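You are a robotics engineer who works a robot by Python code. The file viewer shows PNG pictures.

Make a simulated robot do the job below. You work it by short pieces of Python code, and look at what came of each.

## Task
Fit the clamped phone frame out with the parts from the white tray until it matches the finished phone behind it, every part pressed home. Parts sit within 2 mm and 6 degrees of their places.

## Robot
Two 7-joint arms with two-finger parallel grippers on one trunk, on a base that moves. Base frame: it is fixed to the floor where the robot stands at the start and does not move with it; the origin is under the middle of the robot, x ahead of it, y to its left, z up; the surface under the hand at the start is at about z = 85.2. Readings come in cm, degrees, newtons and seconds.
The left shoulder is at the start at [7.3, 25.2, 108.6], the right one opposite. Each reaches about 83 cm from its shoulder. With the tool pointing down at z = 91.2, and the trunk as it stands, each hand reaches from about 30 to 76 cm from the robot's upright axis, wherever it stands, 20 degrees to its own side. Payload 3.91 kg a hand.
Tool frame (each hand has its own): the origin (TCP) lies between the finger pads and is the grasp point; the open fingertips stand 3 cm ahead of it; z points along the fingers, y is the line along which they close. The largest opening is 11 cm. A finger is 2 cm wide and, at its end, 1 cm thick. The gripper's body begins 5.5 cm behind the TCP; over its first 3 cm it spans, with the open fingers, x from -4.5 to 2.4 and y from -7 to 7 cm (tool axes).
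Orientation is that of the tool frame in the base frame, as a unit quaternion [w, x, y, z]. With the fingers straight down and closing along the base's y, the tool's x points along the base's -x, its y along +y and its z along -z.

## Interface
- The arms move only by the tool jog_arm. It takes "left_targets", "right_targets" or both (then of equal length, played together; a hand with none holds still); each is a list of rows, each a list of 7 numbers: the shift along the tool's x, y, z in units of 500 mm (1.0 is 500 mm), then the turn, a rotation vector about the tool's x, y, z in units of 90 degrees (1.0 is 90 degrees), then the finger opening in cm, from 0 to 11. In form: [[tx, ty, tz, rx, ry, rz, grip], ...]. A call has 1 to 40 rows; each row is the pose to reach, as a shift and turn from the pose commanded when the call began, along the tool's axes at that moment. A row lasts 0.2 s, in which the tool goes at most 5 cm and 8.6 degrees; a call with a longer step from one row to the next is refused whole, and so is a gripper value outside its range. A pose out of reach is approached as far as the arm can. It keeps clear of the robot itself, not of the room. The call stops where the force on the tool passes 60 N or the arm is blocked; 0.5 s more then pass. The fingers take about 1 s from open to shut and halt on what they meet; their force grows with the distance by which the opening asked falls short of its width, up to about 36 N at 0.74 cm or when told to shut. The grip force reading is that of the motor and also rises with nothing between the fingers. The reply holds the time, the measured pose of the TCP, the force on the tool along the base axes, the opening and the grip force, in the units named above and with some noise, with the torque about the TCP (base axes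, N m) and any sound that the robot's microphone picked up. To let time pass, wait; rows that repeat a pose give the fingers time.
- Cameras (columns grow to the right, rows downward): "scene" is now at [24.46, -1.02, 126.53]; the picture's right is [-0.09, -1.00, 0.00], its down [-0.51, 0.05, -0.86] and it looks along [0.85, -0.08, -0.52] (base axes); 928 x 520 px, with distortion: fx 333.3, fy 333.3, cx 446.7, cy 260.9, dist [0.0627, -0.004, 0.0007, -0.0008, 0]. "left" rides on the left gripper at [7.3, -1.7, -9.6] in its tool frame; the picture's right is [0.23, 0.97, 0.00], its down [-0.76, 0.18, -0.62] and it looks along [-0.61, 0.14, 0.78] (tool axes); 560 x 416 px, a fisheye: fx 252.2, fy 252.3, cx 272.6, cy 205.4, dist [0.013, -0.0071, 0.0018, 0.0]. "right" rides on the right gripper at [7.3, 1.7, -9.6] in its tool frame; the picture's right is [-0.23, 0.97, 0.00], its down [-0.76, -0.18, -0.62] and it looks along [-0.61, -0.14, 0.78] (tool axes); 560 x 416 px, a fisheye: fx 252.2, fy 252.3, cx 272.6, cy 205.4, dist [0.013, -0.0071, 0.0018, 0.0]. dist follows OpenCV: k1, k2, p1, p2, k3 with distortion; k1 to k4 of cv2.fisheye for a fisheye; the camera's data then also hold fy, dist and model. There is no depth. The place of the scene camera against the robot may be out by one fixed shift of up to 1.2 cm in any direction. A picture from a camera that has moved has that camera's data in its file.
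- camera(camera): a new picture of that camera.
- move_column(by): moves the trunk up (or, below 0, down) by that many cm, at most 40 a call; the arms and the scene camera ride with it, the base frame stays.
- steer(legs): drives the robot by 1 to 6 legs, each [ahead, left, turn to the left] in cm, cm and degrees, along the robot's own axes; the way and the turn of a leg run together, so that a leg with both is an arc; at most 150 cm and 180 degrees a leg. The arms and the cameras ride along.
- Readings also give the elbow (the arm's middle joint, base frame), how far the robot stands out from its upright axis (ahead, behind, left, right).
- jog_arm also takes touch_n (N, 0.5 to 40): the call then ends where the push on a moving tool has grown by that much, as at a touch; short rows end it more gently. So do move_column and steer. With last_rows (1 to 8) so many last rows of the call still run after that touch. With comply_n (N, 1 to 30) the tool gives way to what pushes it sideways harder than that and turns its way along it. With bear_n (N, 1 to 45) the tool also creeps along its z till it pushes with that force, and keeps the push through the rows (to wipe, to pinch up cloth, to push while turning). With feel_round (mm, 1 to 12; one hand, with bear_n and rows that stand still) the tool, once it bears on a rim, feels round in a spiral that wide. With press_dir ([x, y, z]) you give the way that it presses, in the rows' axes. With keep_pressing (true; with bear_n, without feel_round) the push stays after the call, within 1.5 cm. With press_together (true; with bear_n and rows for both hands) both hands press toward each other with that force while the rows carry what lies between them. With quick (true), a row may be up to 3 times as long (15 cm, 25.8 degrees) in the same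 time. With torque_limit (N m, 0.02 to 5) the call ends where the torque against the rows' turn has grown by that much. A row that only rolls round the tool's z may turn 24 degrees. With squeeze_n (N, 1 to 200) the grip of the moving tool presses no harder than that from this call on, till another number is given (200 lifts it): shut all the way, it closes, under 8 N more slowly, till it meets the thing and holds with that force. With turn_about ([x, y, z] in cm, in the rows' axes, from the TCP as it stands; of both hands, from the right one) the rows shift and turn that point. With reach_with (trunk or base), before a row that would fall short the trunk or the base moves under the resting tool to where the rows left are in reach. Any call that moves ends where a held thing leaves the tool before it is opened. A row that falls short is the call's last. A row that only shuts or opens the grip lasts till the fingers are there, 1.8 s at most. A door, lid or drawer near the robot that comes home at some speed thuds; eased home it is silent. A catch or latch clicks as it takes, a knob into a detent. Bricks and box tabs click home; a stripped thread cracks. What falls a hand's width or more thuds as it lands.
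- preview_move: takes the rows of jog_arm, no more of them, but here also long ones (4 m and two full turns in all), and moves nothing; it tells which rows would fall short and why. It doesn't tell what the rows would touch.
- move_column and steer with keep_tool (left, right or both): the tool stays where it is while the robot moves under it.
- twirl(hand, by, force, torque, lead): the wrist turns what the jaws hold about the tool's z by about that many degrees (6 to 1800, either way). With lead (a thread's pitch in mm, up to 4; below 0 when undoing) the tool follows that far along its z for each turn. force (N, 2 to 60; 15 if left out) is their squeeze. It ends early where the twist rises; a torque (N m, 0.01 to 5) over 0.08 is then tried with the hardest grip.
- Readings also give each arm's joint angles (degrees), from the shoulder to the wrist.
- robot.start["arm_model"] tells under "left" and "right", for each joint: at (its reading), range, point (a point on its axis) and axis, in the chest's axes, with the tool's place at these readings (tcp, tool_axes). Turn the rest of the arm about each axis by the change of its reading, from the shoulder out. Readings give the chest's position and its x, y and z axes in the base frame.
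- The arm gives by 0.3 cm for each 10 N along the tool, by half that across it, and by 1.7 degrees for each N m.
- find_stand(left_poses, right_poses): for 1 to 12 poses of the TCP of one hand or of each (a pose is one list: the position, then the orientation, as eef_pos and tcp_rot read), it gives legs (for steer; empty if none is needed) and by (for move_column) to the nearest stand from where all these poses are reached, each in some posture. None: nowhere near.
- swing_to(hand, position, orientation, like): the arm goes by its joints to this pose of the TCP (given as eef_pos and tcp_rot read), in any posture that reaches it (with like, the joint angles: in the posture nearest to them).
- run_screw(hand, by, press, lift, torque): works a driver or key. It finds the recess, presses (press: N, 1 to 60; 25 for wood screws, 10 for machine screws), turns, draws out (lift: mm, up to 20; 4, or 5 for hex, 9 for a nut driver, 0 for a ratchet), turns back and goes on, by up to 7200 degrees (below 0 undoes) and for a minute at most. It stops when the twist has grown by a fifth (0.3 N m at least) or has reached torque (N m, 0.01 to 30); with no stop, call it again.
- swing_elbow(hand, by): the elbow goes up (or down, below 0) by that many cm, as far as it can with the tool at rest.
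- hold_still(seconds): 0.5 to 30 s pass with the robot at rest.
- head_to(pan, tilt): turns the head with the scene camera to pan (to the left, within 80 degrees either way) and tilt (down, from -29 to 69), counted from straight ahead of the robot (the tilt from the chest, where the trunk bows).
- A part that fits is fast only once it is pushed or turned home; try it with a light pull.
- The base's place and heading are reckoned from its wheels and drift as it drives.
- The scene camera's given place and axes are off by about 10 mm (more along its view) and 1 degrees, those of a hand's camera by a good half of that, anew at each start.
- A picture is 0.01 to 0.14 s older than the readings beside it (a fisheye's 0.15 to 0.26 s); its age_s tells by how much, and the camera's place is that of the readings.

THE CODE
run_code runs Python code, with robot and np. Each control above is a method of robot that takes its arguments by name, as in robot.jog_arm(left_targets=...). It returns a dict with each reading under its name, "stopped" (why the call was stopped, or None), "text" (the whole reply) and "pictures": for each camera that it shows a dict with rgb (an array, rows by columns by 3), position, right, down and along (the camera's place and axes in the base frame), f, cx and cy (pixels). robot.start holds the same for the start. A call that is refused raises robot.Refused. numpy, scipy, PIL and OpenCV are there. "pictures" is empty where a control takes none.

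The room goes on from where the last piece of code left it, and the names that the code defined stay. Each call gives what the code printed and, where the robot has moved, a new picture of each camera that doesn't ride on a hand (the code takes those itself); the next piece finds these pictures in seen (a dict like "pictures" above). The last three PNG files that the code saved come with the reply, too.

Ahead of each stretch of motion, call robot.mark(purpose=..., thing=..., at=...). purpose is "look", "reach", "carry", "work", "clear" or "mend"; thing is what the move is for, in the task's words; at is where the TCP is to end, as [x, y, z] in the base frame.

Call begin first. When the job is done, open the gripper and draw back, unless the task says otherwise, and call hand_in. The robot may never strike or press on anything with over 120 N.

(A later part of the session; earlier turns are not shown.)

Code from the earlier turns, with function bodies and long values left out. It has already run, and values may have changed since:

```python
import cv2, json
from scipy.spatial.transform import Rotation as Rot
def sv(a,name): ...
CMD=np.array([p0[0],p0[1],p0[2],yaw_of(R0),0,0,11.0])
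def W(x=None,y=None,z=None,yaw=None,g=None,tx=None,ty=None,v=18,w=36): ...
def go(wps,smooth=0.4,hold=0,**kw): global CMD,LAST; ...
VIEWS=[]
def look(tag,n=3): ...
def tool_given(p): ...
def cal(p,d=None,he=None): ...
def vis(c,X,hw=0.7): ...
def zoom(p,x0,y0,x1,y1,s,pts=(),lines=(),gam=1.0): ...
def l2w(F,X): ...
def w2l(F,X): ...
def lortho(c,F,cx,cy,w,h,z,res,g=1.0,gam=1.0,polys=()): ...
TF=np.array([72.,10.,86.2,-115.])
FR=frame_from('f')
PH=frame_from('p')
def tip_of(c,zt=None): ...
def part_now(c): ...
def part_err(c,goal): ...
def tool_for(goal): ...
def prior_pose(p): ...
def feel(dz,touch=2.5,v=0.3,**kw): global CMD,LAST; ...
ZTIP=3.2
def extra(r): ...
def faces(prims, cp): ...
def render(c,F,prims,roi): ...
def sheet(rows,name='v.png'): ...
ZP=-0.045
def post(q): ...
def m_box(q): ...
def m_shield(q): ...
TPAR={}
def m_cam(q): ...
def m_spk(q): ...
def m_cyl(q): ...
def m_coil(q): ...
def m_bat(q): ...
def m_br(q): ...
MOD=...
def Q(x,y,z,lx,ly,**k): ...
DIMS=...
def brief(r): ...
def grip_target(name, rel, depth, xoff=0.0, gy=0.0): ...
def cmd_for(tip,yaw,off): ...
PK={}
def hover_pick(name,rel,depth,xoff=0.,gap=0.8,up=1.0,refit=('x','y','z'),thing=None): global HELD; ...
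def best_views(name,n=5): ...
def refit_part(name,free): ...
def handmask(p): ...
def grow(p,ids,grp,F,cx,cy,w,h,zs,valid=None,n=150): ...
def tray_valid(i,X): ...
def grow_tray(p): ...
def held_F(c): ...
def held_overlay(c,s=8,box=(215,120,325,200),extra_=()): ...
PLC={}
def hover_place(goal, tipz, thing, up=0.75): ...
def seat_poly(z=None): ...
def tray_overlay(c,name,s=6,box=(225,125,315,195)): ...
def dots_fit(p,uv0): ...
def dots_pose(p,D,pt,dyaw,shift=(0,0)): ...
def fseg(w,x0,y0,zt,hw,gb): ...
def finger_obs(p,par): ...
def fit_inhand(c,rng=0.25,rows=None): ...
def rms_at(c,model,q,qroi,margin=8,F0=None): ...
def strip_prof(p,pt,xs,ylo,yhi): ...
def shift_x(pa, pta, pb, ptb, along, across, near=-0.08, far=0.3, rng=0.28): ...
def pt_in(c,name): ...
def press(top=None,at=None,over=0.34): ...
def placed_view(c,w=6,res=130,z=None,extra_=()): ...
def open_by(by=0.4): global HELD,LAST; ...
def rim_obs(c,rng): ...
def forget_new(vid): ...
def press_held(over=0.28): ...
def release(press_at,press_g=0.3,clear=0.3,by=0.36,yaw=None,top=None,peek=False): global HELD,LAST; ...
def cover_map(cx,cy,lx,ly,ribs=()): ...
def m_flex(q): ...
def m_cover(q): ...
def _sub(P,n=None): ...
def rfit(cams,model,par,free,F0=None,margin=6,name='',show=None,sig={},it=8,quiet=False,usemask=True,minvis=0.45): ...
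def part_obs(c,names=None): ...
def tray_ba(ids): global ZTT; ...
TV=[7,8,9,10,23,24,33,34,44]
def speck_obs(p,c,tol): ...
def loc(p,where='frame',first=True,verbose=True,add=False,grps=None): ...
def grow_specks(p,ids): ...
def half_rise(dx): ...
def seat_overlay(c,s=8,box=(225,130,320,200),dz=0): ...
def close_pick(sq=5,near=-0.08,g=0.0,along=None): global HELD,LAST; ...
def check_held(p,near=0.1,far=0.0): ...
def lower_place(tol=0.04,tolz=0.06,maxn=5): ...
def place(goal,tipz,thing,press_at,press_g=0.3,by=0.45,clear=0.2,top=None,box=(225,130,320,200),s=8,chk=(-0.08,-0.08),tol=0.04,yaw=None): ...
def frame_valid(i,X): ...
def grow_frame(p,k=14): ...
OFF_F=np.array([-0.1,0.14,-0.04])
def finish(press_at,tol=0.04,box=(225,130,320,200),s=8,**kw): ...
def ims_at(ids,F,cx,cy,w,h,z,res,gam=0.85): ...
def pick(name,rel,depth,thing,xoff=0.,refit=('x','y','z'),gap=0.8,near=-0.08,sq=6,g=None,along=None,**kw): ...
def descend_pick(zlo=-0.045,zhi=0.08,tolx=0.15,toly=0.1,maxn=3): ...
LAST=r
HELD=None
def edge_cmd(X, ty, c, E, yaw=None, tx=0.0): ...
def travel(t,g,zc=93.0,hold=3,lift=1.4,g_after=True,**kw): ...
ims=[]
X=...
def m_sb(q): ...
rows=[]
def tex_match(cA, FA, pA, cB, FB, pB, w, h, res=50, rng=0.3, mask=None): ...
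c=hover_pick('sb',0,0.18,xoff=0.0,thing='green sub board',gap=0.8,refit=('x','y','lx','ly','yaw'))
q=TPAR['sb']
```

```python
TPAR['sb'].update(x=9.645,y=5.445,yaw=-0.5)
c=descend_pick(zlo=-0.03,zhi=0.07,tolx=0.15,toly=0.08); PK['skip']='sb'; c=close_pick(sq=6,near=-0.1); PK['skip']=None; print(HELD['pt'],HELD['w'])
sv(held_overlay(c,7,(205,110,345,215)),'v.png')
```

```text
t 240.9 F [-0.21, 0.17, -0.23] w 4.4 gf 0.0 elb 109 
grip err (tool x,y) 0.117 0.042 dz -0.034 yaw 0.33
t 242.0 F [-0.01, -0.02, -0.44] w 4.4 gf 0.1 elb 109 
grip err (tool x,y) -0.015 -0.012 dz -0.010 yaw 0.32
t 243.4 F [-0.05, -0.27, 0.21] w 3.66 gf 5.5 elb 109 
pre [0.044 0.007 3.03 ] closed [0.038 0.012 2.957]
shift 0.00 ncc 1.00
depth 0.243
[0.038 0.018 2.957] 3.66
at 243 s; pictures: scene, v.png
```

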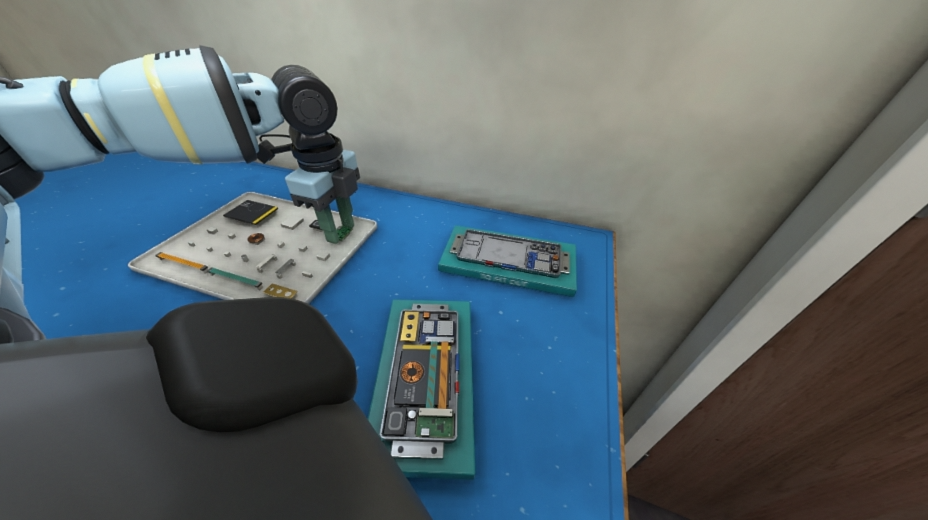

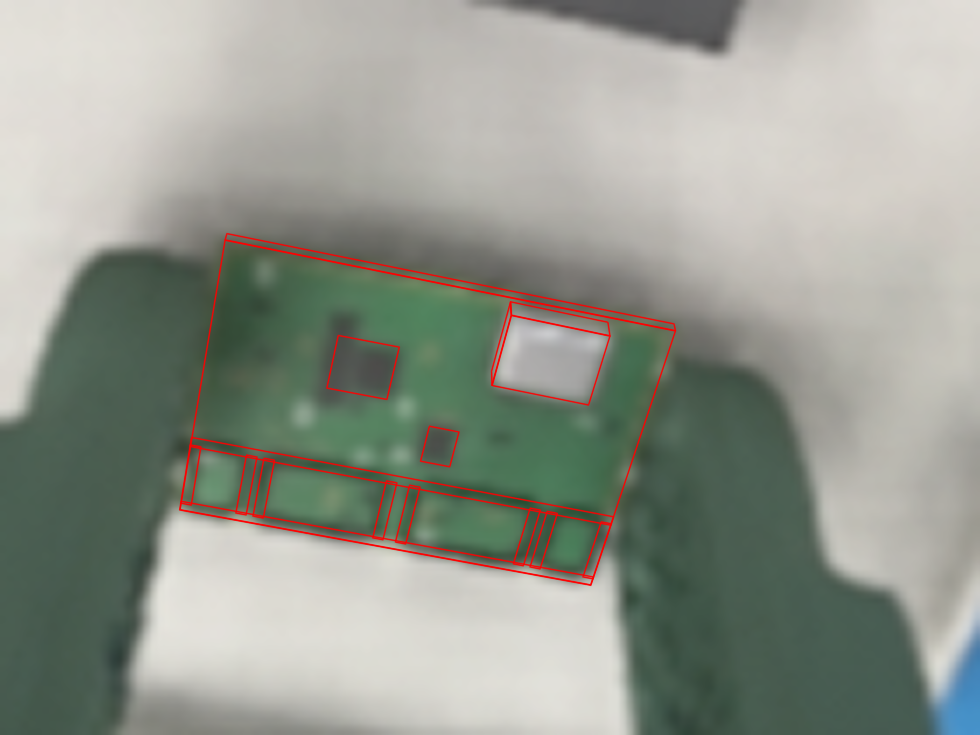

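```python
c=hover_place([-6.303,-1.548,-0.03,0.0],0.385,'green sub board'); dx,sc=check_held(VIEWS[-1],-0.1,-0.1)
box=(200,100,350,220)
a=held_overlay(c,6,box,extra_=[seat_poly(-0.1)])
if abs(dx)<0.045 and sc>0.75:
    c=lower_place(tol=0.028,tolz=0.04); a=np.hstack([a,held_overlay(c,6,box,extra_=[seat_poly(-0.1)])])
sv(a,'v.png'); print(part_now(c))
```

```text
t 246.3 F [0.12, -0.12, 0.08] w 3.66 gf 5.9 elb 106 
release top z 0.63, drop 0.66
loc v129 frame 1/3 mat 10/13 marks [0.5 0.5] lines 16 (0.10) pts 0.32 sd 0.014 true-cmd [-0.24 -0.   -0.04] [-0.09  0.05  0.19]
part at [-6.118 -1.629  1.382  0.193] err [-0.185  0.081 -0.755 -0.193] tip z 1.140 tilt [ 0.017 -0.105]
in-hand check: shift 0.00 ncc 0.97 w 3.66
   off [-0.068  0.02   0.087  0.169] tip z 0.472 Fz -0.3 
   off [-0.074  0.019 -0.013  0.175] tip z 0.372 Fz -0.06 
   off [ 0.156 -0.022 -0.012  0.19 ] tip z 0.373 Fz -0.13 
   off [-0.078  0.017 -0.023  0.184] tip z 0.362 Fz -0.36 
   off [-0.065  0.016 -0.018  0.166] tip z 0.367 Fz 0.03 
[-6.368 -1.532  0.61   0.166]
at 252 s; pictures: scene, v.png
```

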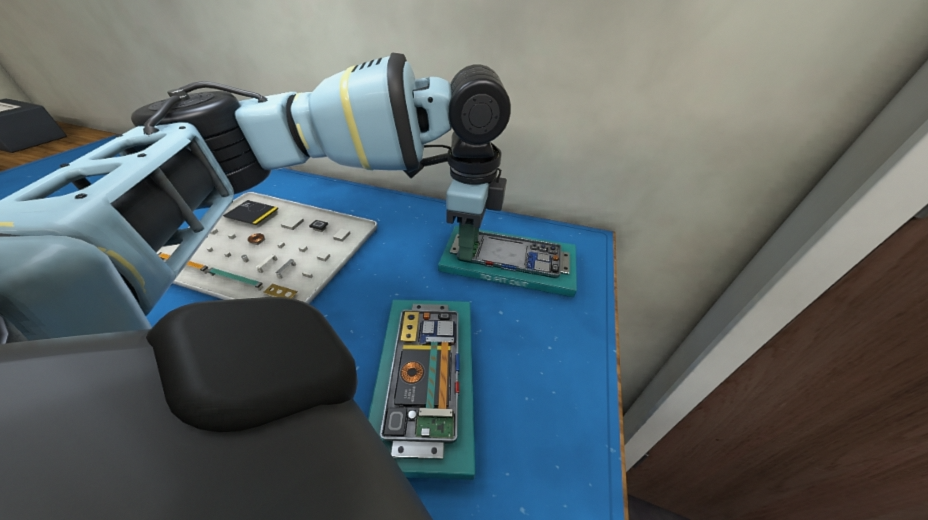

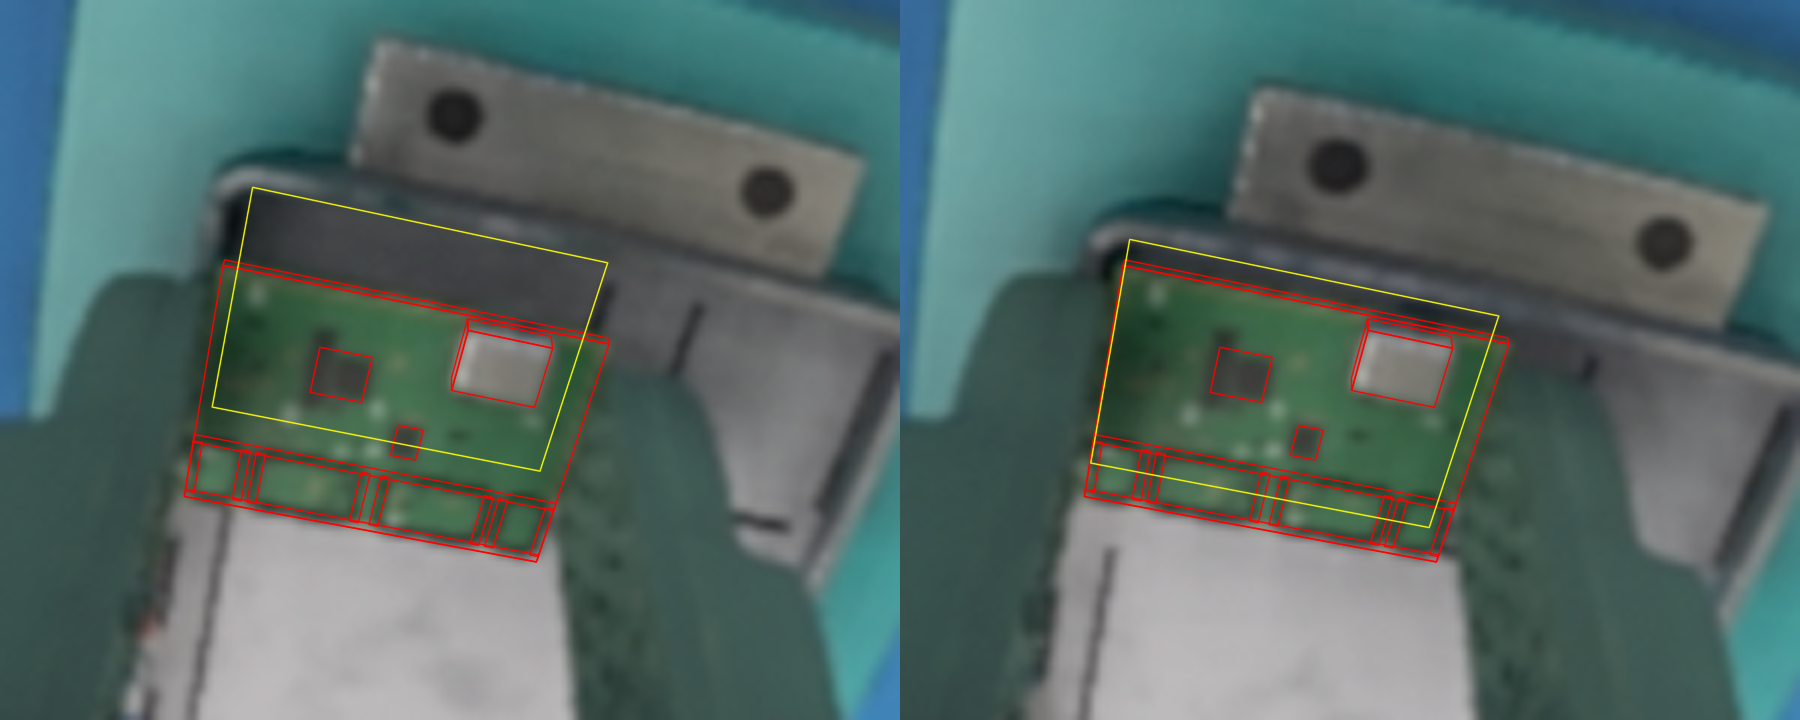

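```python
for v in VIEWS[-6:]:
    c=loc(v,first=False,verbose=True); tp,Rt=tool_given(v)
    print('   cmd',w2l(FR,v['cmd'][:3]).round(3),'given',w2l(FR,tp).round(3),'true',w2l(FR,c['tp']).round(3),'d',v['d'].round(3),'part',part_now(c).round(3)); print('   q',v['q'],v['chest'][0])
```

```text
loc v129 frame 1/3 mat 10/13 marks [0.5 0.5] lines 16 (0.10) pts 0.32 sd 0.014 true-cmd [-0.24 -0.   -0.04] [-0.09  0.05  0.19]
   cmd [-6.168 -1.423  4.375] given [-6.16  -1.605  4.25 ] true [-6.085 -1.646  4.34 ] d [-0.065 -0.057  0.09   0.014 -0.096  0.04 ] part [-6.117 -1.629  1.383  0.192]
   q [114.2, 64.0, -76.2, 103.7, 88.9, -97.8, -16.0] [9.06, -7.69, 108.88]
loc v130 frame 1/3 mat 10/12 marks [0.5 0.5] lines 16 (0.16) pts 0.26 sd 0.010 true-cmd [-0.2   0.05  0.  ] [-0.07  0.05  0.17]
   cmd [-6.354 -1.342  3.67 ] given [-6.344 -1.654  3.684] true [-6.337 -1.545  3.672] d [ 0.099 -0.045 -0.012 -0.012 -0.112  0.093] part [-6.371 -1.528  0.715  0.169]
   q [113.5, 64.3, -76.4, 103.7, 88.4, -97.1, -16.4] [9.06, -7.69, 108.88]
loc v131 frame 1/3 mat 10/12 marks [0.5 0.5] lines 15 (0.17) pts 0.19 sd 0.010 true-cmd [-0.16  0.11 -0.01] [-0.08  0.05  0.17]
   cmd [-6.3   -1.358  3.584] given [-6.396 -1.511  3.601] true [-6.343 -1.546  3.573] d [-0.051 -0.037 -0.028  0.038 -0.015  0.045] part [-6.377 -1.529  0.615  0.174]
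   q [113.3, 64.4, -76.4, 103.7, 88.3, -96.9, -16.4] [9.06, -7.69, 108.88]
loc v132 frame 2/3 mat 10/13 marks [0.2 0.5] lines 16 (0.13) pts 0.19 sd 0.010 true-cmd [-0.24 -0.04 -0.01] [-0.1   0.06  0.19]
   cmd [-6.241 -1.373  3.584] given [-6.118 -1.598  3.602] true [-6.114 -1.587  3.573] d [ 0.01  -0.007 -0.029  0.031 -0.026  0.102] part [-6.147 -1.57   0.616  0.19 ]
   q [113.3, 64.0, -76.4, 103.6, 88.3, -97.0, -16.1] [9.06, -7.69, 108.88]
loc v133 frame 1/3 mat 10/12 marks [0.5 0.4] lines 15 (0.10) pts 0.25 sd 0.010 true-cmd [-0.19  0.05 -0.02] [-0.07  0.07  0.18]
   cmd [-6.366 -1.356  3.584] given [-6.378 -1.449  3.411] true [-6.347 -1.547  3.562] d [-0.103  0.005  0.151  0.043 -0.081  0.014] part [-6.381 -1.531  0.605  0.183]
   q [113.3, 64.4, -76.3, 103.7, 88.3, -97.0, -16.4] [9.06, -7.69, 108.88]
loc v134 frame 1/3 mat 10/12 marks [0.5 0.4] lines 15 (0.12) pts 0.24 sd 0.010 true-cmd [-0.16  0.09 -0.04] [-0.09  0.05  0.17]
   cmd [-6.303 -1.369  3.607] given [-6.354 -1.452  3.411] true [-6.334 -1.549  3.567] d [-0.098  0.015  0.156  0.027 -0.096  0.009] part [-6.367 -1.532  0.61   0.166]
   q [113.3, 64.4, -76.3, 103.7, 88.3, -97.0, -16.4] [9.06, -7.69, 108.88]
at 252 s; pictures: none, as the robot has not moved
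```

```python
np.set_printoptions(linewidth=220,suppress=True,precision=3)
prev=None
for v in VIEWS[11:]:
    if 'd' not in v: continue
    c=cal(v); t=w2l(FR,c['tp']); cm=w2l(FR,v['cmd'][:3])
    if prev is not None and v['tag']=='fr':
        dc=cm-prev[1]; dt=t-prev[0]
        if 1e-4<np.abs(dc[:2]).max()<0.5 and abs(dc[2])<1.3 and abs(v['cmd'][3]-prev[3])<3:
            print(v['id'],'yaw %.0f'%v['cmd'][3],'dcmd',dc.round(2),'dtrue',dt.round(2),'true-cmd',(t-cm).round(2),'dq',(np.array(v['q'])-prev[2]).round(1))
    prev=(t,cm,np.array(v['q']),v['cmd'][3])
```

```text
14 yaw -20 dcmd [ 0.22  0.03 -0.5 ] dtrue [ 0.31  0.13 -0.55] true-cmd [-0.16 -0.03 -0.08] dq [-0.6 -0.6 -0.2 -0.8 -0.5  0.5 -0.2]
15 yaw -21 dcmd [-0.05 -0.15 -0.04] dtrue [-0.05 -0.16 -0.01] true-cmd [-0.16 -0.04 -0.05] dq [0.  0.2 0.1 0.4 0.  0.  0.2]
17 yaw -21 dcmd [-0.08 -0.01 -0.18] dtrue [-0.1  -0.03 -0.  ] true-cmd [-0.1  -0.03  0.02] dq [-0.1  0.2  0.   0.1  0.   0.   0.1]
18 yaw -21 dcmd [0.02 0.01 0.1 ] dtrue [ 0. -0.  0.] true-cmd [-0.12 -0.05 -0.07] dq [0.  0.  0.  0.1 0.  0.  0. ]
28 yaw -20 dcmd [-0.07 -0.05 -0.69] dtrue [-0.11  0.06 -0.7 ] true-cmd [-0.11  0.    0.01] dq [-0.7  0.2 -0.1  0.1 -0.5  0.7  0.4]
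29 yaw -21 dcmd [ 0.05 -0.11 -0.12] dtrue [ 0.03 -0.09 -0.16] true-cmd [-0.13  0.02 -0.04] dq [-0.3  0.   0.   0.1 -0.1  0.2 -0.4]
30 yaw -21 dcmd [0.01 0.1  0.45] dtrue [-0.07  0.06  0.41] true-cmd [-0.21 -0.02 -0.07] dq [ 0.4  0.   0.3  0.   0.2 -0.6 -0.1]
37 yaw -20 dcmd [-0.    0.02 -0.65] dtrue [-0.03  0.1  -0.66] true-cmd [-0.15  0.   -0.06] dq [-0.7  0.1 -0.2 -0.2 -0.4  0.6 -0.2]
38 yaw -20 dcmd [ 0.03 -0.08 -0.09] dtrue [ 0.03 -0.1  -0.1 ] true-cmd [-0.14 -0.02 -0.08] dq [-0.1  0.   0.1  0.3 -0.1  0.1  0.6]
42 yaw -20 dcmd [-0.03  0.12  0.6 ] dtrue [-0.04  0.1   0.57] true-cmd [-0.12 -0.08 -0.08] dq [ 0.4  0.   0.4 -0.2  0.3 -0.6 -0.1]
49 yaw -110 dcmd [-0.08  0.17 -0.61] dtrue [-0.09  0.2  -0.58] true-cmd [-0.06 -0.2  -0.07] dq [-0.5  0.1 -0.1 -0.3 -0.3  0.6 -0.4]
50 yaw -110 dcmd [ 0.02 -0.03 -0.12] dtrue [ 0.02 -0.   -0.15] true-cmd [-0.06 -0.18 -0.09] dq [-0.2  0.   0.   0.  -0.1  0.1  0.5]
52 yaw -110 dcmd [ 0.07 -0.02  0.69] dtrue [ 0.14 -0.04  0.72] true-cmd [ 0.01 -0.19 -0.06] dq [ 0.6 -0.3  0.4 -0.2  0.2 -0.8  0.1]
53 yaw -110 dcmd [-0.09  0.01 -0.99] dtrue [-0.14  0.05 -0.65] true-cmd [-0.04 -0.16  0.27] dq [-0.8  0.4  0.   0.3 -0.5  0.8 -0.1]
60 yaw -110 dcmd [-0.13  0.1  -0.64] dtrue [-0.15  0.19 -0.61] true-cmd [ 0.03 -0.14 -0.04] dq [-0.7  0.2 -0.1 -0.1 -0.4  0.6  0.1]
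61 yaw -111 dcmd [ 0.02 -0.09 -0.13] dtrue [-0.07 -0.12 -0.15] true-cmd [-0.06 -0.18 -0.05] dq [-0.1  0.2  0.   0.4 -0.1  0.1 -0.2]
62 yaw -110 dcmd [0.09 0.03 0.01] dtrue [0.1  0.03 0.  ] true-cmd [-0.05 -0.18 -0.06] dq [ 0.  -0.2  0.  -0.2  0.   0.  -0.1]
65 yaw -110 dcmd [-0.01 -0.12 -1.01] dtrue [-0.03 -0.2  -0.71] true-cmd [-0.09 -0.14  0.27] dq [-0.8  0.3  0.   0.6 -0.6  0.7  0.3]
70 yaw -110 dcmd [ 0.09  0.02 -0.67] dtrue [ 0.13  0.04 -0.76] true-cmd [-0.06 -0.2  -0.13] dq [-0.7 -0.2 -0.1 -0.2 -0.4  0.7  0.5]
71 yaw -111 dcmd [-0.04 -0.02 -0.01] dtrue [-0.02  0.06  0.01] true-cmd [-0.04 -0.11 -0.11] dq [ 0.   0.   0.1 -0.1  0.   0.  -0.7]
72 yaw -110 dcmd [-0.02 -0.08 -0.02] dtrue [-0.08 -0.13 -0.01] true-cmd [-0.11 -0.16 -0.1 ] dq [-0.1  0.2  0.   0.4  0.  -0.1  0.3]
73 yaw -110 dcmd [ 0.06  0.04 -0.01] dtrue [ 0.1   0.03 -0.  ] true-cmd [-0.07 -0.17 -0.1 ] dq [ 0.  -0.2  0.  -0.2 -0.1  0.   0.4]
75 yaw -110 dcmd [-0.06  0.01  0.7 ] dtrue [-0.06  0.09  0.76] true-cmd [-0.07 -0.08 -0.03] dq [ 0.6  0.   0.4 -0.2  0.3 -0.8 -0.1]
76 yaw -110 dcmd [ 0.   -0.08 -1.03] dtrue [ 0.07 -0.15 -0.64] true-cmd [-0.01 -0.16  0.36] dq [-0.7  0.2  0.1  0.5 -0.5  0.8  0.3]
81 yaw -110 dcmd [ 0.15 -0.09 -0.77] dtrue [ 0.17 -0.09 -0.82] true-cmd [-0.14 -0.1  -0.04] dq [-0.8 -0.2 -0.2  0.1 -0.5  0.8  0.2]
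83 yaw -110 dcmd [-0.18 -0.    0.57] dtrue [-0.11  0.03  0.51] true-cmd [-0.07 -0.06 -0.09] dq [ 0.4  0.1  0.4  0.   0.2 -0.6 -0.1]
84 yaw -110 dcmd [-0.07 -0.04 -0.72] dtrue [-0.07 -0.12 -0.38] true-cmd [-0.07 -0.15  0.24] dq [-0.5  0.3  0.   0.5 -0.3  0.4  0.2]
92 yaw -110 dcmd [-0.04  0.08 -0.68] dtrue [-0.05  0.15 -0.64] true-cmd [-0.06 -0.17 -0.03] dq [-0.7  0.  -0.1 -0.2 -0.5  0.6 -0.2]
93 yaw -110 dcmd [ 0.01 -0.05 -0.08] dtrue [ 0.   -0.02 -0.08] true-cmd [-0.07 -0.14 -0.03] dq [-0.1  0.1  0.   0.2 -0.2  0.2  0.2]
94 yaw -110 dcmd [ 0.   -0.03  0.12] dtrue [ 0.   -0.04  0.1 ] true-cmd [-0.07 -0.15 -0.05] dq [ 0.1 -0.1  0.1 -0.1  0.2 -0.3 -0.2]
96 yaw -110 dcmd [-0.21 -0.01  0.58] dtrue [-0.17  0.03  0.52] true-cmd [-0.04 -0.1  -0.09] dq [ 0.4  0.3  0.3  0.1  0.3 -0.6 -0.1]
97 yaw -110 dcmd [-0.04 -0.04 -0.85] dtrue [-0.06 -0.17 -0.52] true-cmd [-0.06 -0.22  0.24] dq [-0.7  0.2  0.   0.6 -0.4  0.6  0.3]
103 yaw -110 dcmd [-0.03 -0.08 -0.4 ] dtrue [-0.04 -0.12 -0.38] true-cmd [-0.07 -0.1  -0.04] dq [-0.4  0.2 -0.1  0.3 -0.3  0.4  0.1]
104 yaw -110 dcmd [-0.    0.02 -0.42] dtrue [ 0.03 -0.02 -0.47] true-cmd [-0.04 -0.14 -0.1 ] dq [-0.5  0.  -0.1  0.1 -0.4  0.5  0. ]
105 yaw -110 dcmd [-0.02  0.03  0.06] dtrue [-0.    0.01  0.02] true-cmd [-0.02 -0.17 -0.14] dq [0. 0. 0. 0. 0. 0. 0.]
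106 yaw -110 dcmd [-0.02  0.03  0.04] dtrue [0.  0.  0.1] true-cmd [ 0.01 -0.19 -0.08] dq [ 0.1  0.   0.  -0.1  0.1 -0.2  0. ]
108 yaw -110 dcmd [-0.03  0.03  0.3 ] dtrue [-0.06  0.09  0.  ] true-cmd [-0.02 -0.15 -0.07] dq [ 0.  -0.1  0.1 -0.2  0.2 -0.2 -0.2]
110 yaw -110 dcmd [ 0.01 -0.03  0.62] dtrue [-0.03  0.01  0.64] true-cmd [-0.06 -0.12 -0.05] dq [ 0.5  0.   0.4 -0.1  0.4 -0.7  0. ]
112 yaw -110 dcmd [ 0.04 -0.03 -0.7 ] dtrue [ 0.11 -0.06 -0.38] true-cmd [ 0.02 -0.14  0.26] dq [-0.5  0.   0.   0.2 -0.5  0.5  0.1]
117 yaw -110 dcmd [-0.13  0.01 -0.47] dtrue [-0.09  0.08 -0.48] true-cmd [ 0.07 -0.08 -0.07] dq [-0.5  0.1 -0.1  0.  -0.4  0.5 -0.2]
118 yaw -110 dcmd [-0.03 -0.06 -0.26] dtrue [-0.03 -0.11 -0.28] true-cmd [ 0.07 -0.13 -0.09] dq [-0.4  0.2 -0.1  0.3 -0.2  0.3  0.1]
119 yaw -110 dcmd [-0.01  0.03  0.02] dtrue [ 0.01 -0.    0.01] true-cmd [ 0.09 -0.16 -0.1 ] dq [ 0.  -0.1  0.   0.   0.   0.   0. ]
120 yaw -110 dcmd [-0.01  0.03  0.  ] dtrue [-0.06  0.04 -0.  ] true-cmd [ 0.04 -0.15 -0.1 ] dq [ 0.   0.1  0.1  0.   0.   0.  -0.1]
123 yaw -110 dcmd [-0.2   0.01  0.41] dtrue [-0.26  0.02  0.44] true-cmd [-0.01 -0.15 -0.08] dq [-3.4  6.7  3.9  4.   2.2 10.9 -2.8]
130 yaw -110 dcmd [-0.19  0.08 -0.7 ] dtrue [-0.25  0.1  -0.67] true-cmd [ 0.02 -0.2   0.  ] dq [-0.7  0.3 -0.2  0.  -0.5  0.7 -0.4]
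131 yaw -110 dcmd [ 0.05 -0.02 -0.09] dtrue [-0.01 -0.   -0.1 ] true-cmd [-0.04 -0.19 -0.01] dq [-0.2  0.1  0.   0.  -0.1  0.2  0. ]
132 yaw -110 dcmd [ 0.06 -0.02  0.  ] dtrue [ 0.23 -0.04  0.  ] true-cmd [ 0.13 -0.21 -0.01] dq [ 0.  -0.4  0.  -0.1  0.  -0.1  0.3]
133 yaw -110 dcmd [-0.12  0.02  0.  ] dtrue [-0.23  0.04 -0.01] true-cmd [ 0.02 -0.19 -0.02] dq [ 0.   0.4  0.1  0.1  0.   0.  -0.3]
134 yaw -110 dcmd [ 0.06 -0.01  0.02] dtrue [ 0.01 -0.    0.01] true-cmd [-0.03 -0.18 -0.04] dq [0. 0. 0. 0. 0. 0. 0.]
at 252 s; pictures: none, as the robot has not moved
```

```python
def cmd_fr(x=None,y=None,z=None):
    a=w2l(FR,CMD[:3]); a=[a[0] if x is None else x,a[1] if y is None else y,a[2] if z is None else z]; return l2w(FR,a)
A=cmd_fr(-6.165,-1.385,3.60); B=cmd_fr(-6.288,-1.372,3.60)
go([W(*A,v=1),W(A[0],A[1],A[2]+0.001,v=0.003),W(*B,v=1)],smooth=0.1,hold=3)
p=look('fr'); c=loc(p); print(part_now(c)-PLC['rel'],w2l(FR,tip_of(c)))
```

```text
t 253.7 F [0.03, -0.18, 0.16] w 3.66 gf 5.3 elb 106 
loc v135 frame 1/3 mat 10/12 marks [0.6 0.5] lines 15 (0.18) pts 0.25 sd 0.010 true-cmd [-0.19  0.06 -0.07] [-0.11  0.05  0.16]
[-0.011 -0.007 -0.059  0.162] [-6.335 -1.555  0.326]
at 254 s; pictures: scene
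```

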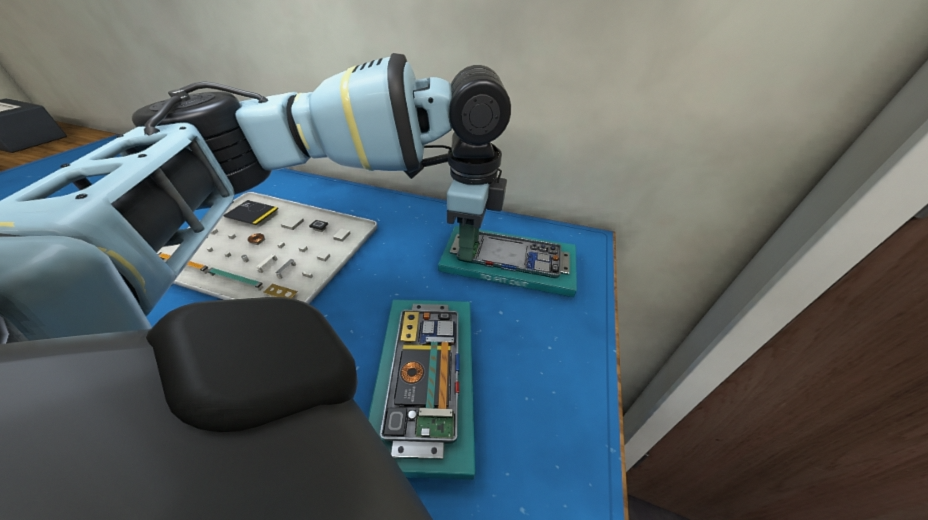

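```python
c=release([-6.25,-2.2],press_g=0.0,clear=0.12,by=0.4,peek=True,top=0.45)
sv(seat_overlay(cal(VIEWS[PLC['peek']]),6,(200,100,350,220)),'v.png')
cp=cal(VIEWS[PLC['peek']])
print(tex_match(cal(VIEWS[0]),PH,[-6.3-0.3,-1.54-0.5,-0.03],cp,FR,[-6.6,-2.04,-0.03],1.3,1.0))
```

```text
t 254.5 F [0.37, -0.39, 1.57] w 4.03 gf 0.0 elb 106 
after opening: picture shift 0.33 (= drop 0.57) ncc 0.73 tip moved [ 0.     0.027 -0.008]
t 256.4 F [0.39, 0.0, 0.35] w 0.0 gf 24.6 elb 106 
tip [-6.252 -2.126  0.869]
[-6.631 -2.042  0.956]
at 256 s; pictures: scene, v.png
```

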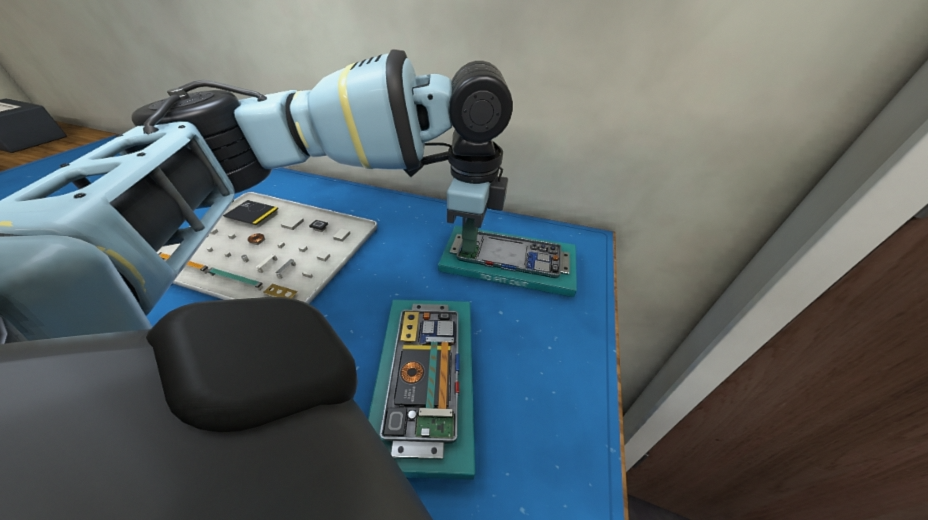

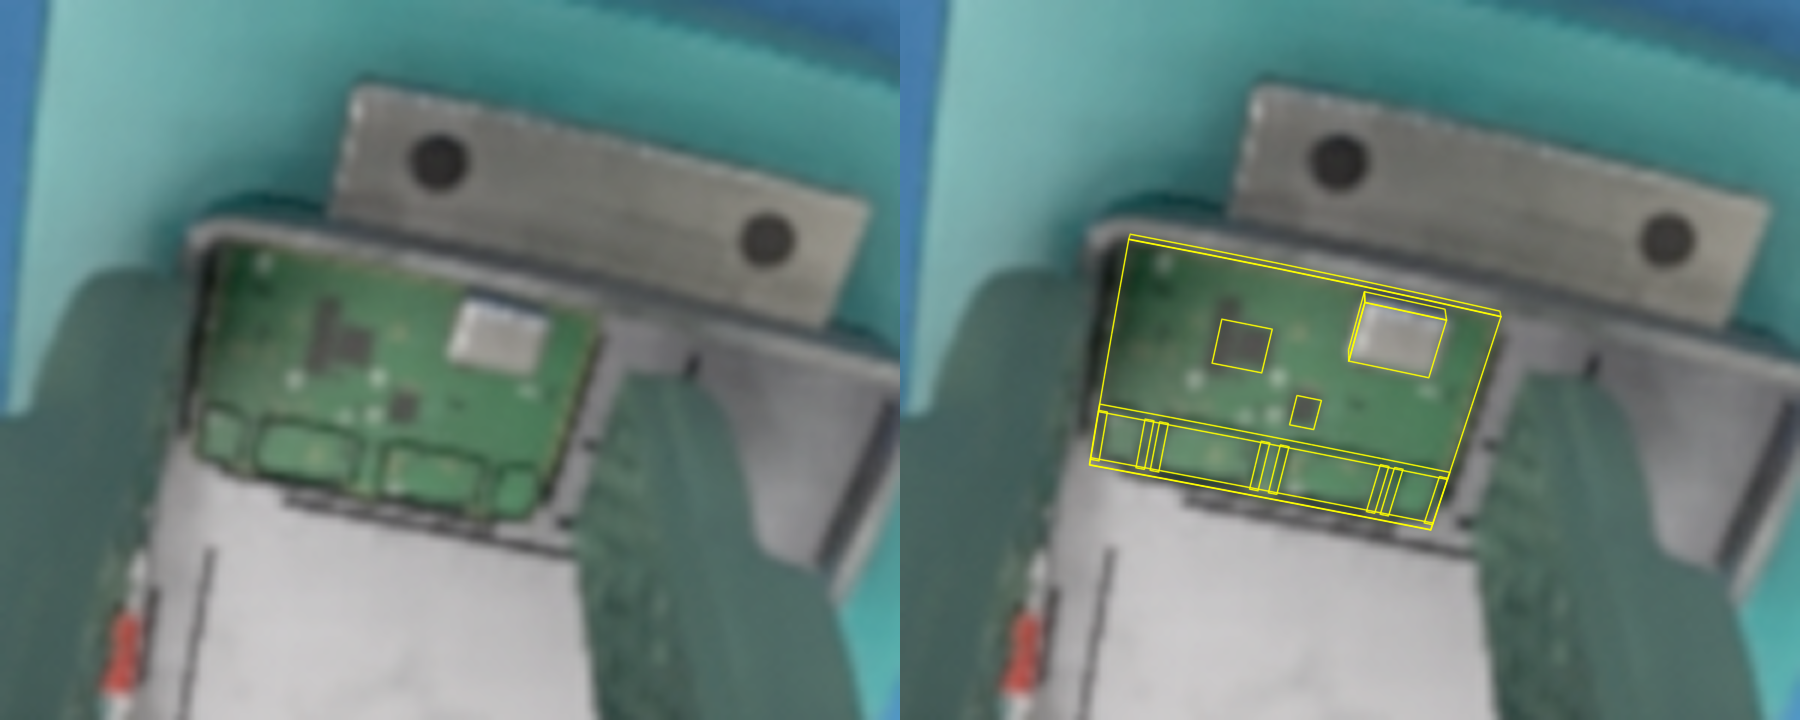

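```python
r=press(top=-0.02,at=[-6.3,-2.15])
```

```text
t 258.3 F [-0.27, 0.8, 5.96] w 0.0 gf 25.3 elb 106 ['heard: snap']
pressed: tip [-6.303 -2.208 -0.011] M [0.01, 0.01, 0.04] HEARD snap
at 258 s; pictures: scene
```

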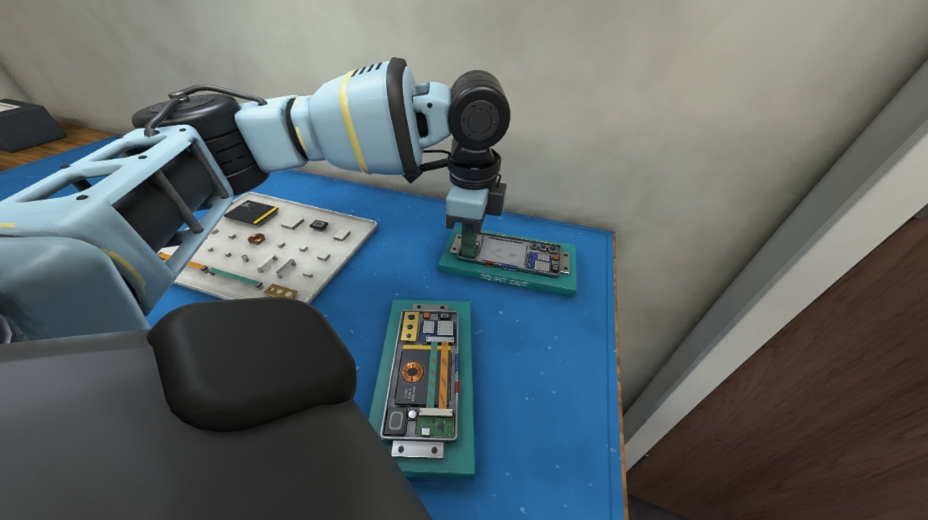

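```python
cover_map(-6.3,-1.55,2.6,3.7,['sbL','sbT']); grow_frame(VIEWS[-1])
def travel(t,g,zc=93.0,hold=3,lift=1.4,side=None,**kw):
    d=t[:2]-CMD[:2]; L=np.linalg.norm(d); u=d/L; z1=min(CMD[2]+lift,zc); s=np.zeros(2) if side is None else side
    return go([W(z=z1,v=6),W(CMD[0]+u[0]*2.5,CMD[1]+u[1]*2.5,zc,v=14),W(t[0]-u[0]*2.5+s[0],t[1]-u[1]*2.5+s[1],zc,t[3],g=g,tx=0,ty=0,v=20,w=38),W(t[0]+s[0],t[1]+s[1],t[2]+0.55,v=8),W(t[0],t[1],t[2],v=2.2 if side is not None else 4)],hold=hold,**kw)
def hover_place(goal,tipz,thing,up=0.75,side=(-0.2,-0.2)):
    depth=ZTIP-HELD['pt'][2]; ztop=max(tipz+depth,goal[2]+PLC.get('mindrop',0.01)); PLC.update(goal=goal,rel=[goal[0],goal[1],ztop,goal[3]],thing=thing)
    t=tool_for(PLC['rel']); t[:3]-=OFF_F; robot.mark(purpose="carry",thing=thing,at=[float(v) for v in t[:3]])
    thick=HELD['s']['z']-ZP; t[2]+=max(up,0.62+max(thick,depth)-ztop)
    s=Rot.from_euler('z',FR[3],degrees=True).apply([side[0],side[1],0])[:2]; t[:2]+=s
    travel(t,None,lift=1.2,side=s); print('release top z %.2f, drop %.2f'%(ztop,ztop-goal[2]))
    p=look('fr'); c=loc(p,add=True); part_err(c,PLC['rel']); return c
TPAR['vib'].update(x=-0.95,y=-5.39,z=0.31,lx=0.8,ly=0.8)
PK['skip']=None
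c=hover_pick('vib',0,0.19,xoff=0.3,thing='round vibration motor',gap=0.8,refit=('x','y')); grow_tray(VIEWS[-1])
sheet([tray_overlay(c,'vib',9,(225,115,325,195))]+PK['rows'])
```

```text
grew frame 5
t 262.0 F [-0.17, 0.08, 0.09] w 1.6 gf 0.0 elb 111 
loc v139 tray 23/30 matT 12/14 marks [0.2 0.2] lines 10 (0.08) pts 0.21 sd 0.007 true-cmd [-0.13  0.04  0.01] [-0.17  0.11  0.03]
vib[8, 34, 54, 66, 139] x -0.942(3) y -5.382(3) rms 7.6 nv 5
grew 3 1
at 262 s; pictures: scene, v.png
```

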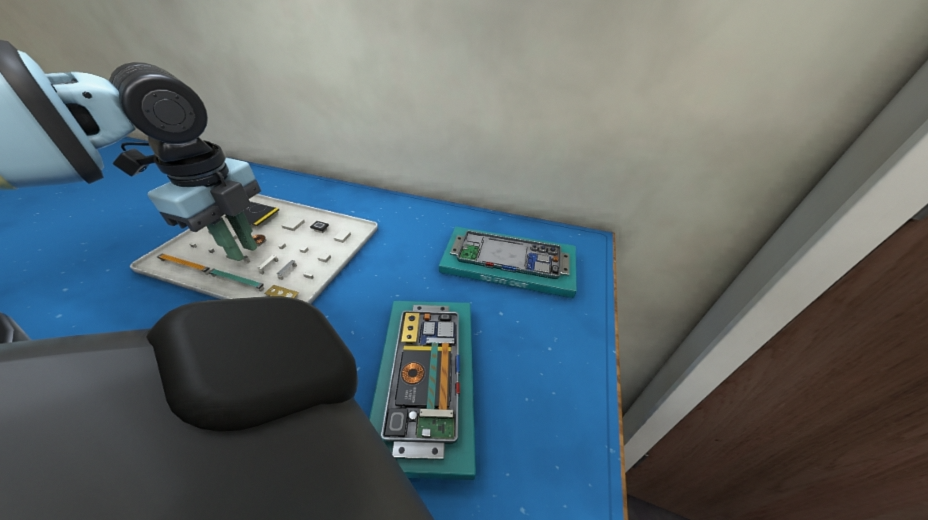

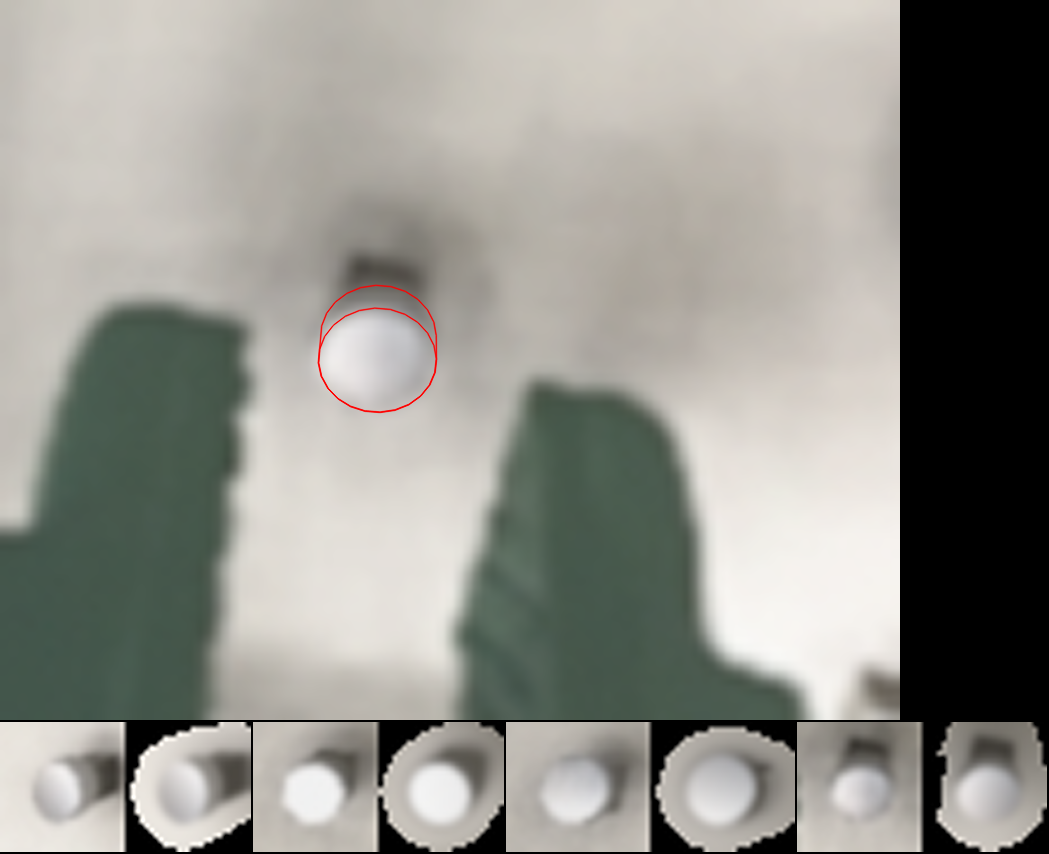

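```python
q=rfit([cal(VIEWS[i]) for i in (8,34,54,66,139)],MOD['vib'],TPAR['vib'],('x','y','z','lx'),name='vib',sig=dict(z=0.03))
if abs(q['z']-0.31)<0.06: TPAR['vib'].update(x=q['x'],y=q['y'],z=q['z'],lx=q['lx'])
c=descend_pick(zlo=-0.03,zhi=0.06,tolx=0.2,toly=0.08)
q=rfit([c],MOD['vib'],TPAR['vib'],('x','y'),name='vib1',minvis=0.1)
PK['skip']='vib'; c=close_pick(sq=5,near=0.1); PK['skip']=None; print(HELD['pt'],HELD['w'])
```

```text
vib    x -0.954(3) y -5.381(3) z 0.342(8) lx 0.776(5) rms 7.3 nv 5
t 263.5 F [-0.11, 0.23, -0.04] w 1.6 gf 0.1 elb 111 
grip err (tool x,y) 0.055 0.024 dz 0.028 yaw 0.00
vib1   x -0.956(10) y -5.403(8) rms 6.1 nv 1
t 264.9 F [0.0, -0.15, -0.34] w 0.7 gf 23.1 elb 111 
pre [0.415 0.042 2.981] closed [0.416 0.041 2.983]
shift 0.15 ncc 0.48
depth 0.218
[0.416 0.018 2.982] 0.7
at 265 s; pictures: scene, v.png
```

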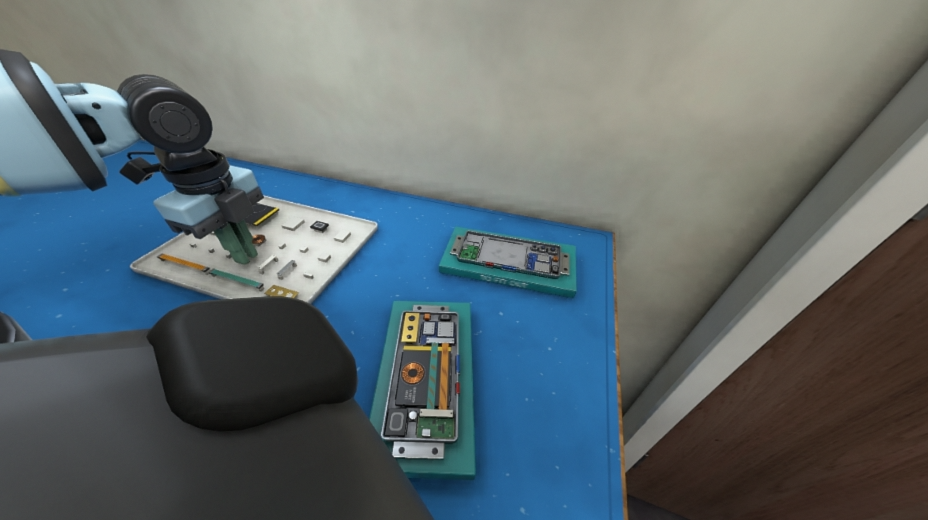

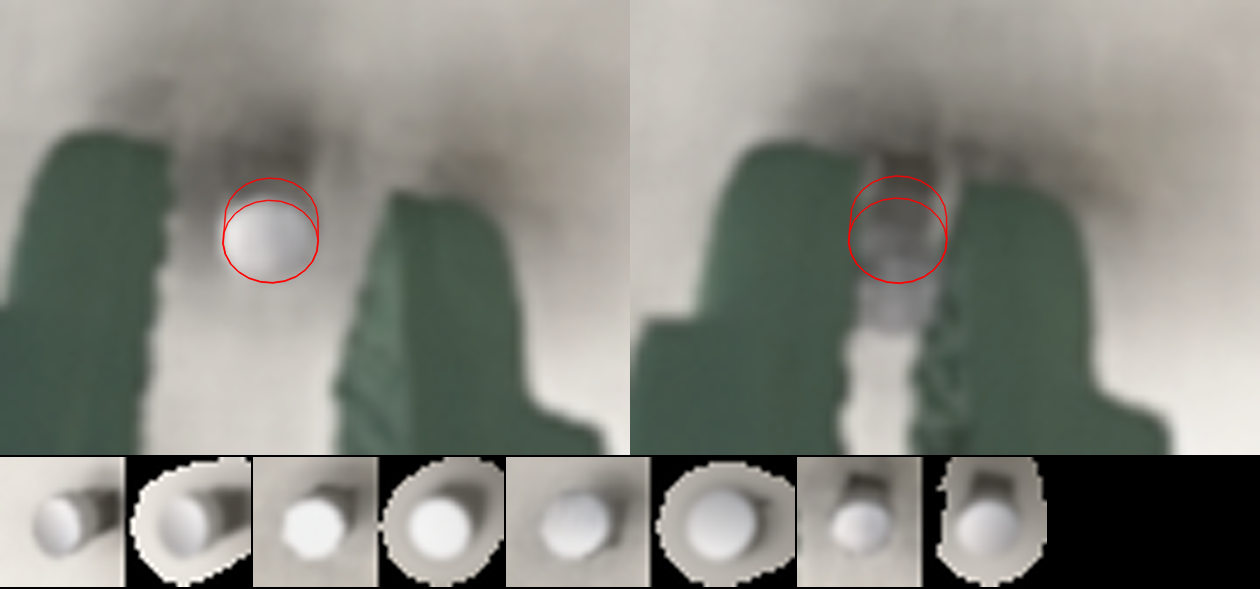

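```python
p=look('tr',n=8); c=loc(p,'tray',verbose=False)
def stretch(p,x0,y0,x1,y1,s,lo=30,hi=200):
    im=np.clip((p['rgb'][y0:y1,x0:x1].astype(float)-lo)/(hi-lo),0,1)**0.8*255
    return cv2.resize(im.astype(np.uint8),None,fx=s,fy=s,interpolation=cv2.INTER_CUBIC)
sv(np.hstack([stretch(VIEWS[-3],245,135,290,190,14),stretch(VIEWS[-2],245,135,290,190,14),stretch(p,245,135,290,190,14)]),'v.png')
s=robot.camera(camera='scene')['pictures']['scene']; sv(zoom(s,215,230,275,280,14),'c.png')
print(LAST['text'][:400])
```

```text
t: 264.9
left_eef_pos: [67.38, 12.7, 89.59]
left_tcp_rot: [0.001, 0.846, 0.533, 0.0]
left_wrist_force: [-0.1, -1.0, -0.4]
left_mean force: [0.0, -0.15, -0.34]
left_moment: [-0.03, -0.02, 0.0]
left_width: 0.7
left_grip_force: 23.1
left_joint angles: [111.7, 123.2, -84.6, 119.4, 93.4, -85.2, -64.3]
left_elbow: [46.12, 34.92, 110.97]
right_eef_pos: [15.55, -45.08, 118.64]
right_tcp_rot: [0.0, 0.462,
at 265 s; pictures: v.png, c.png
```

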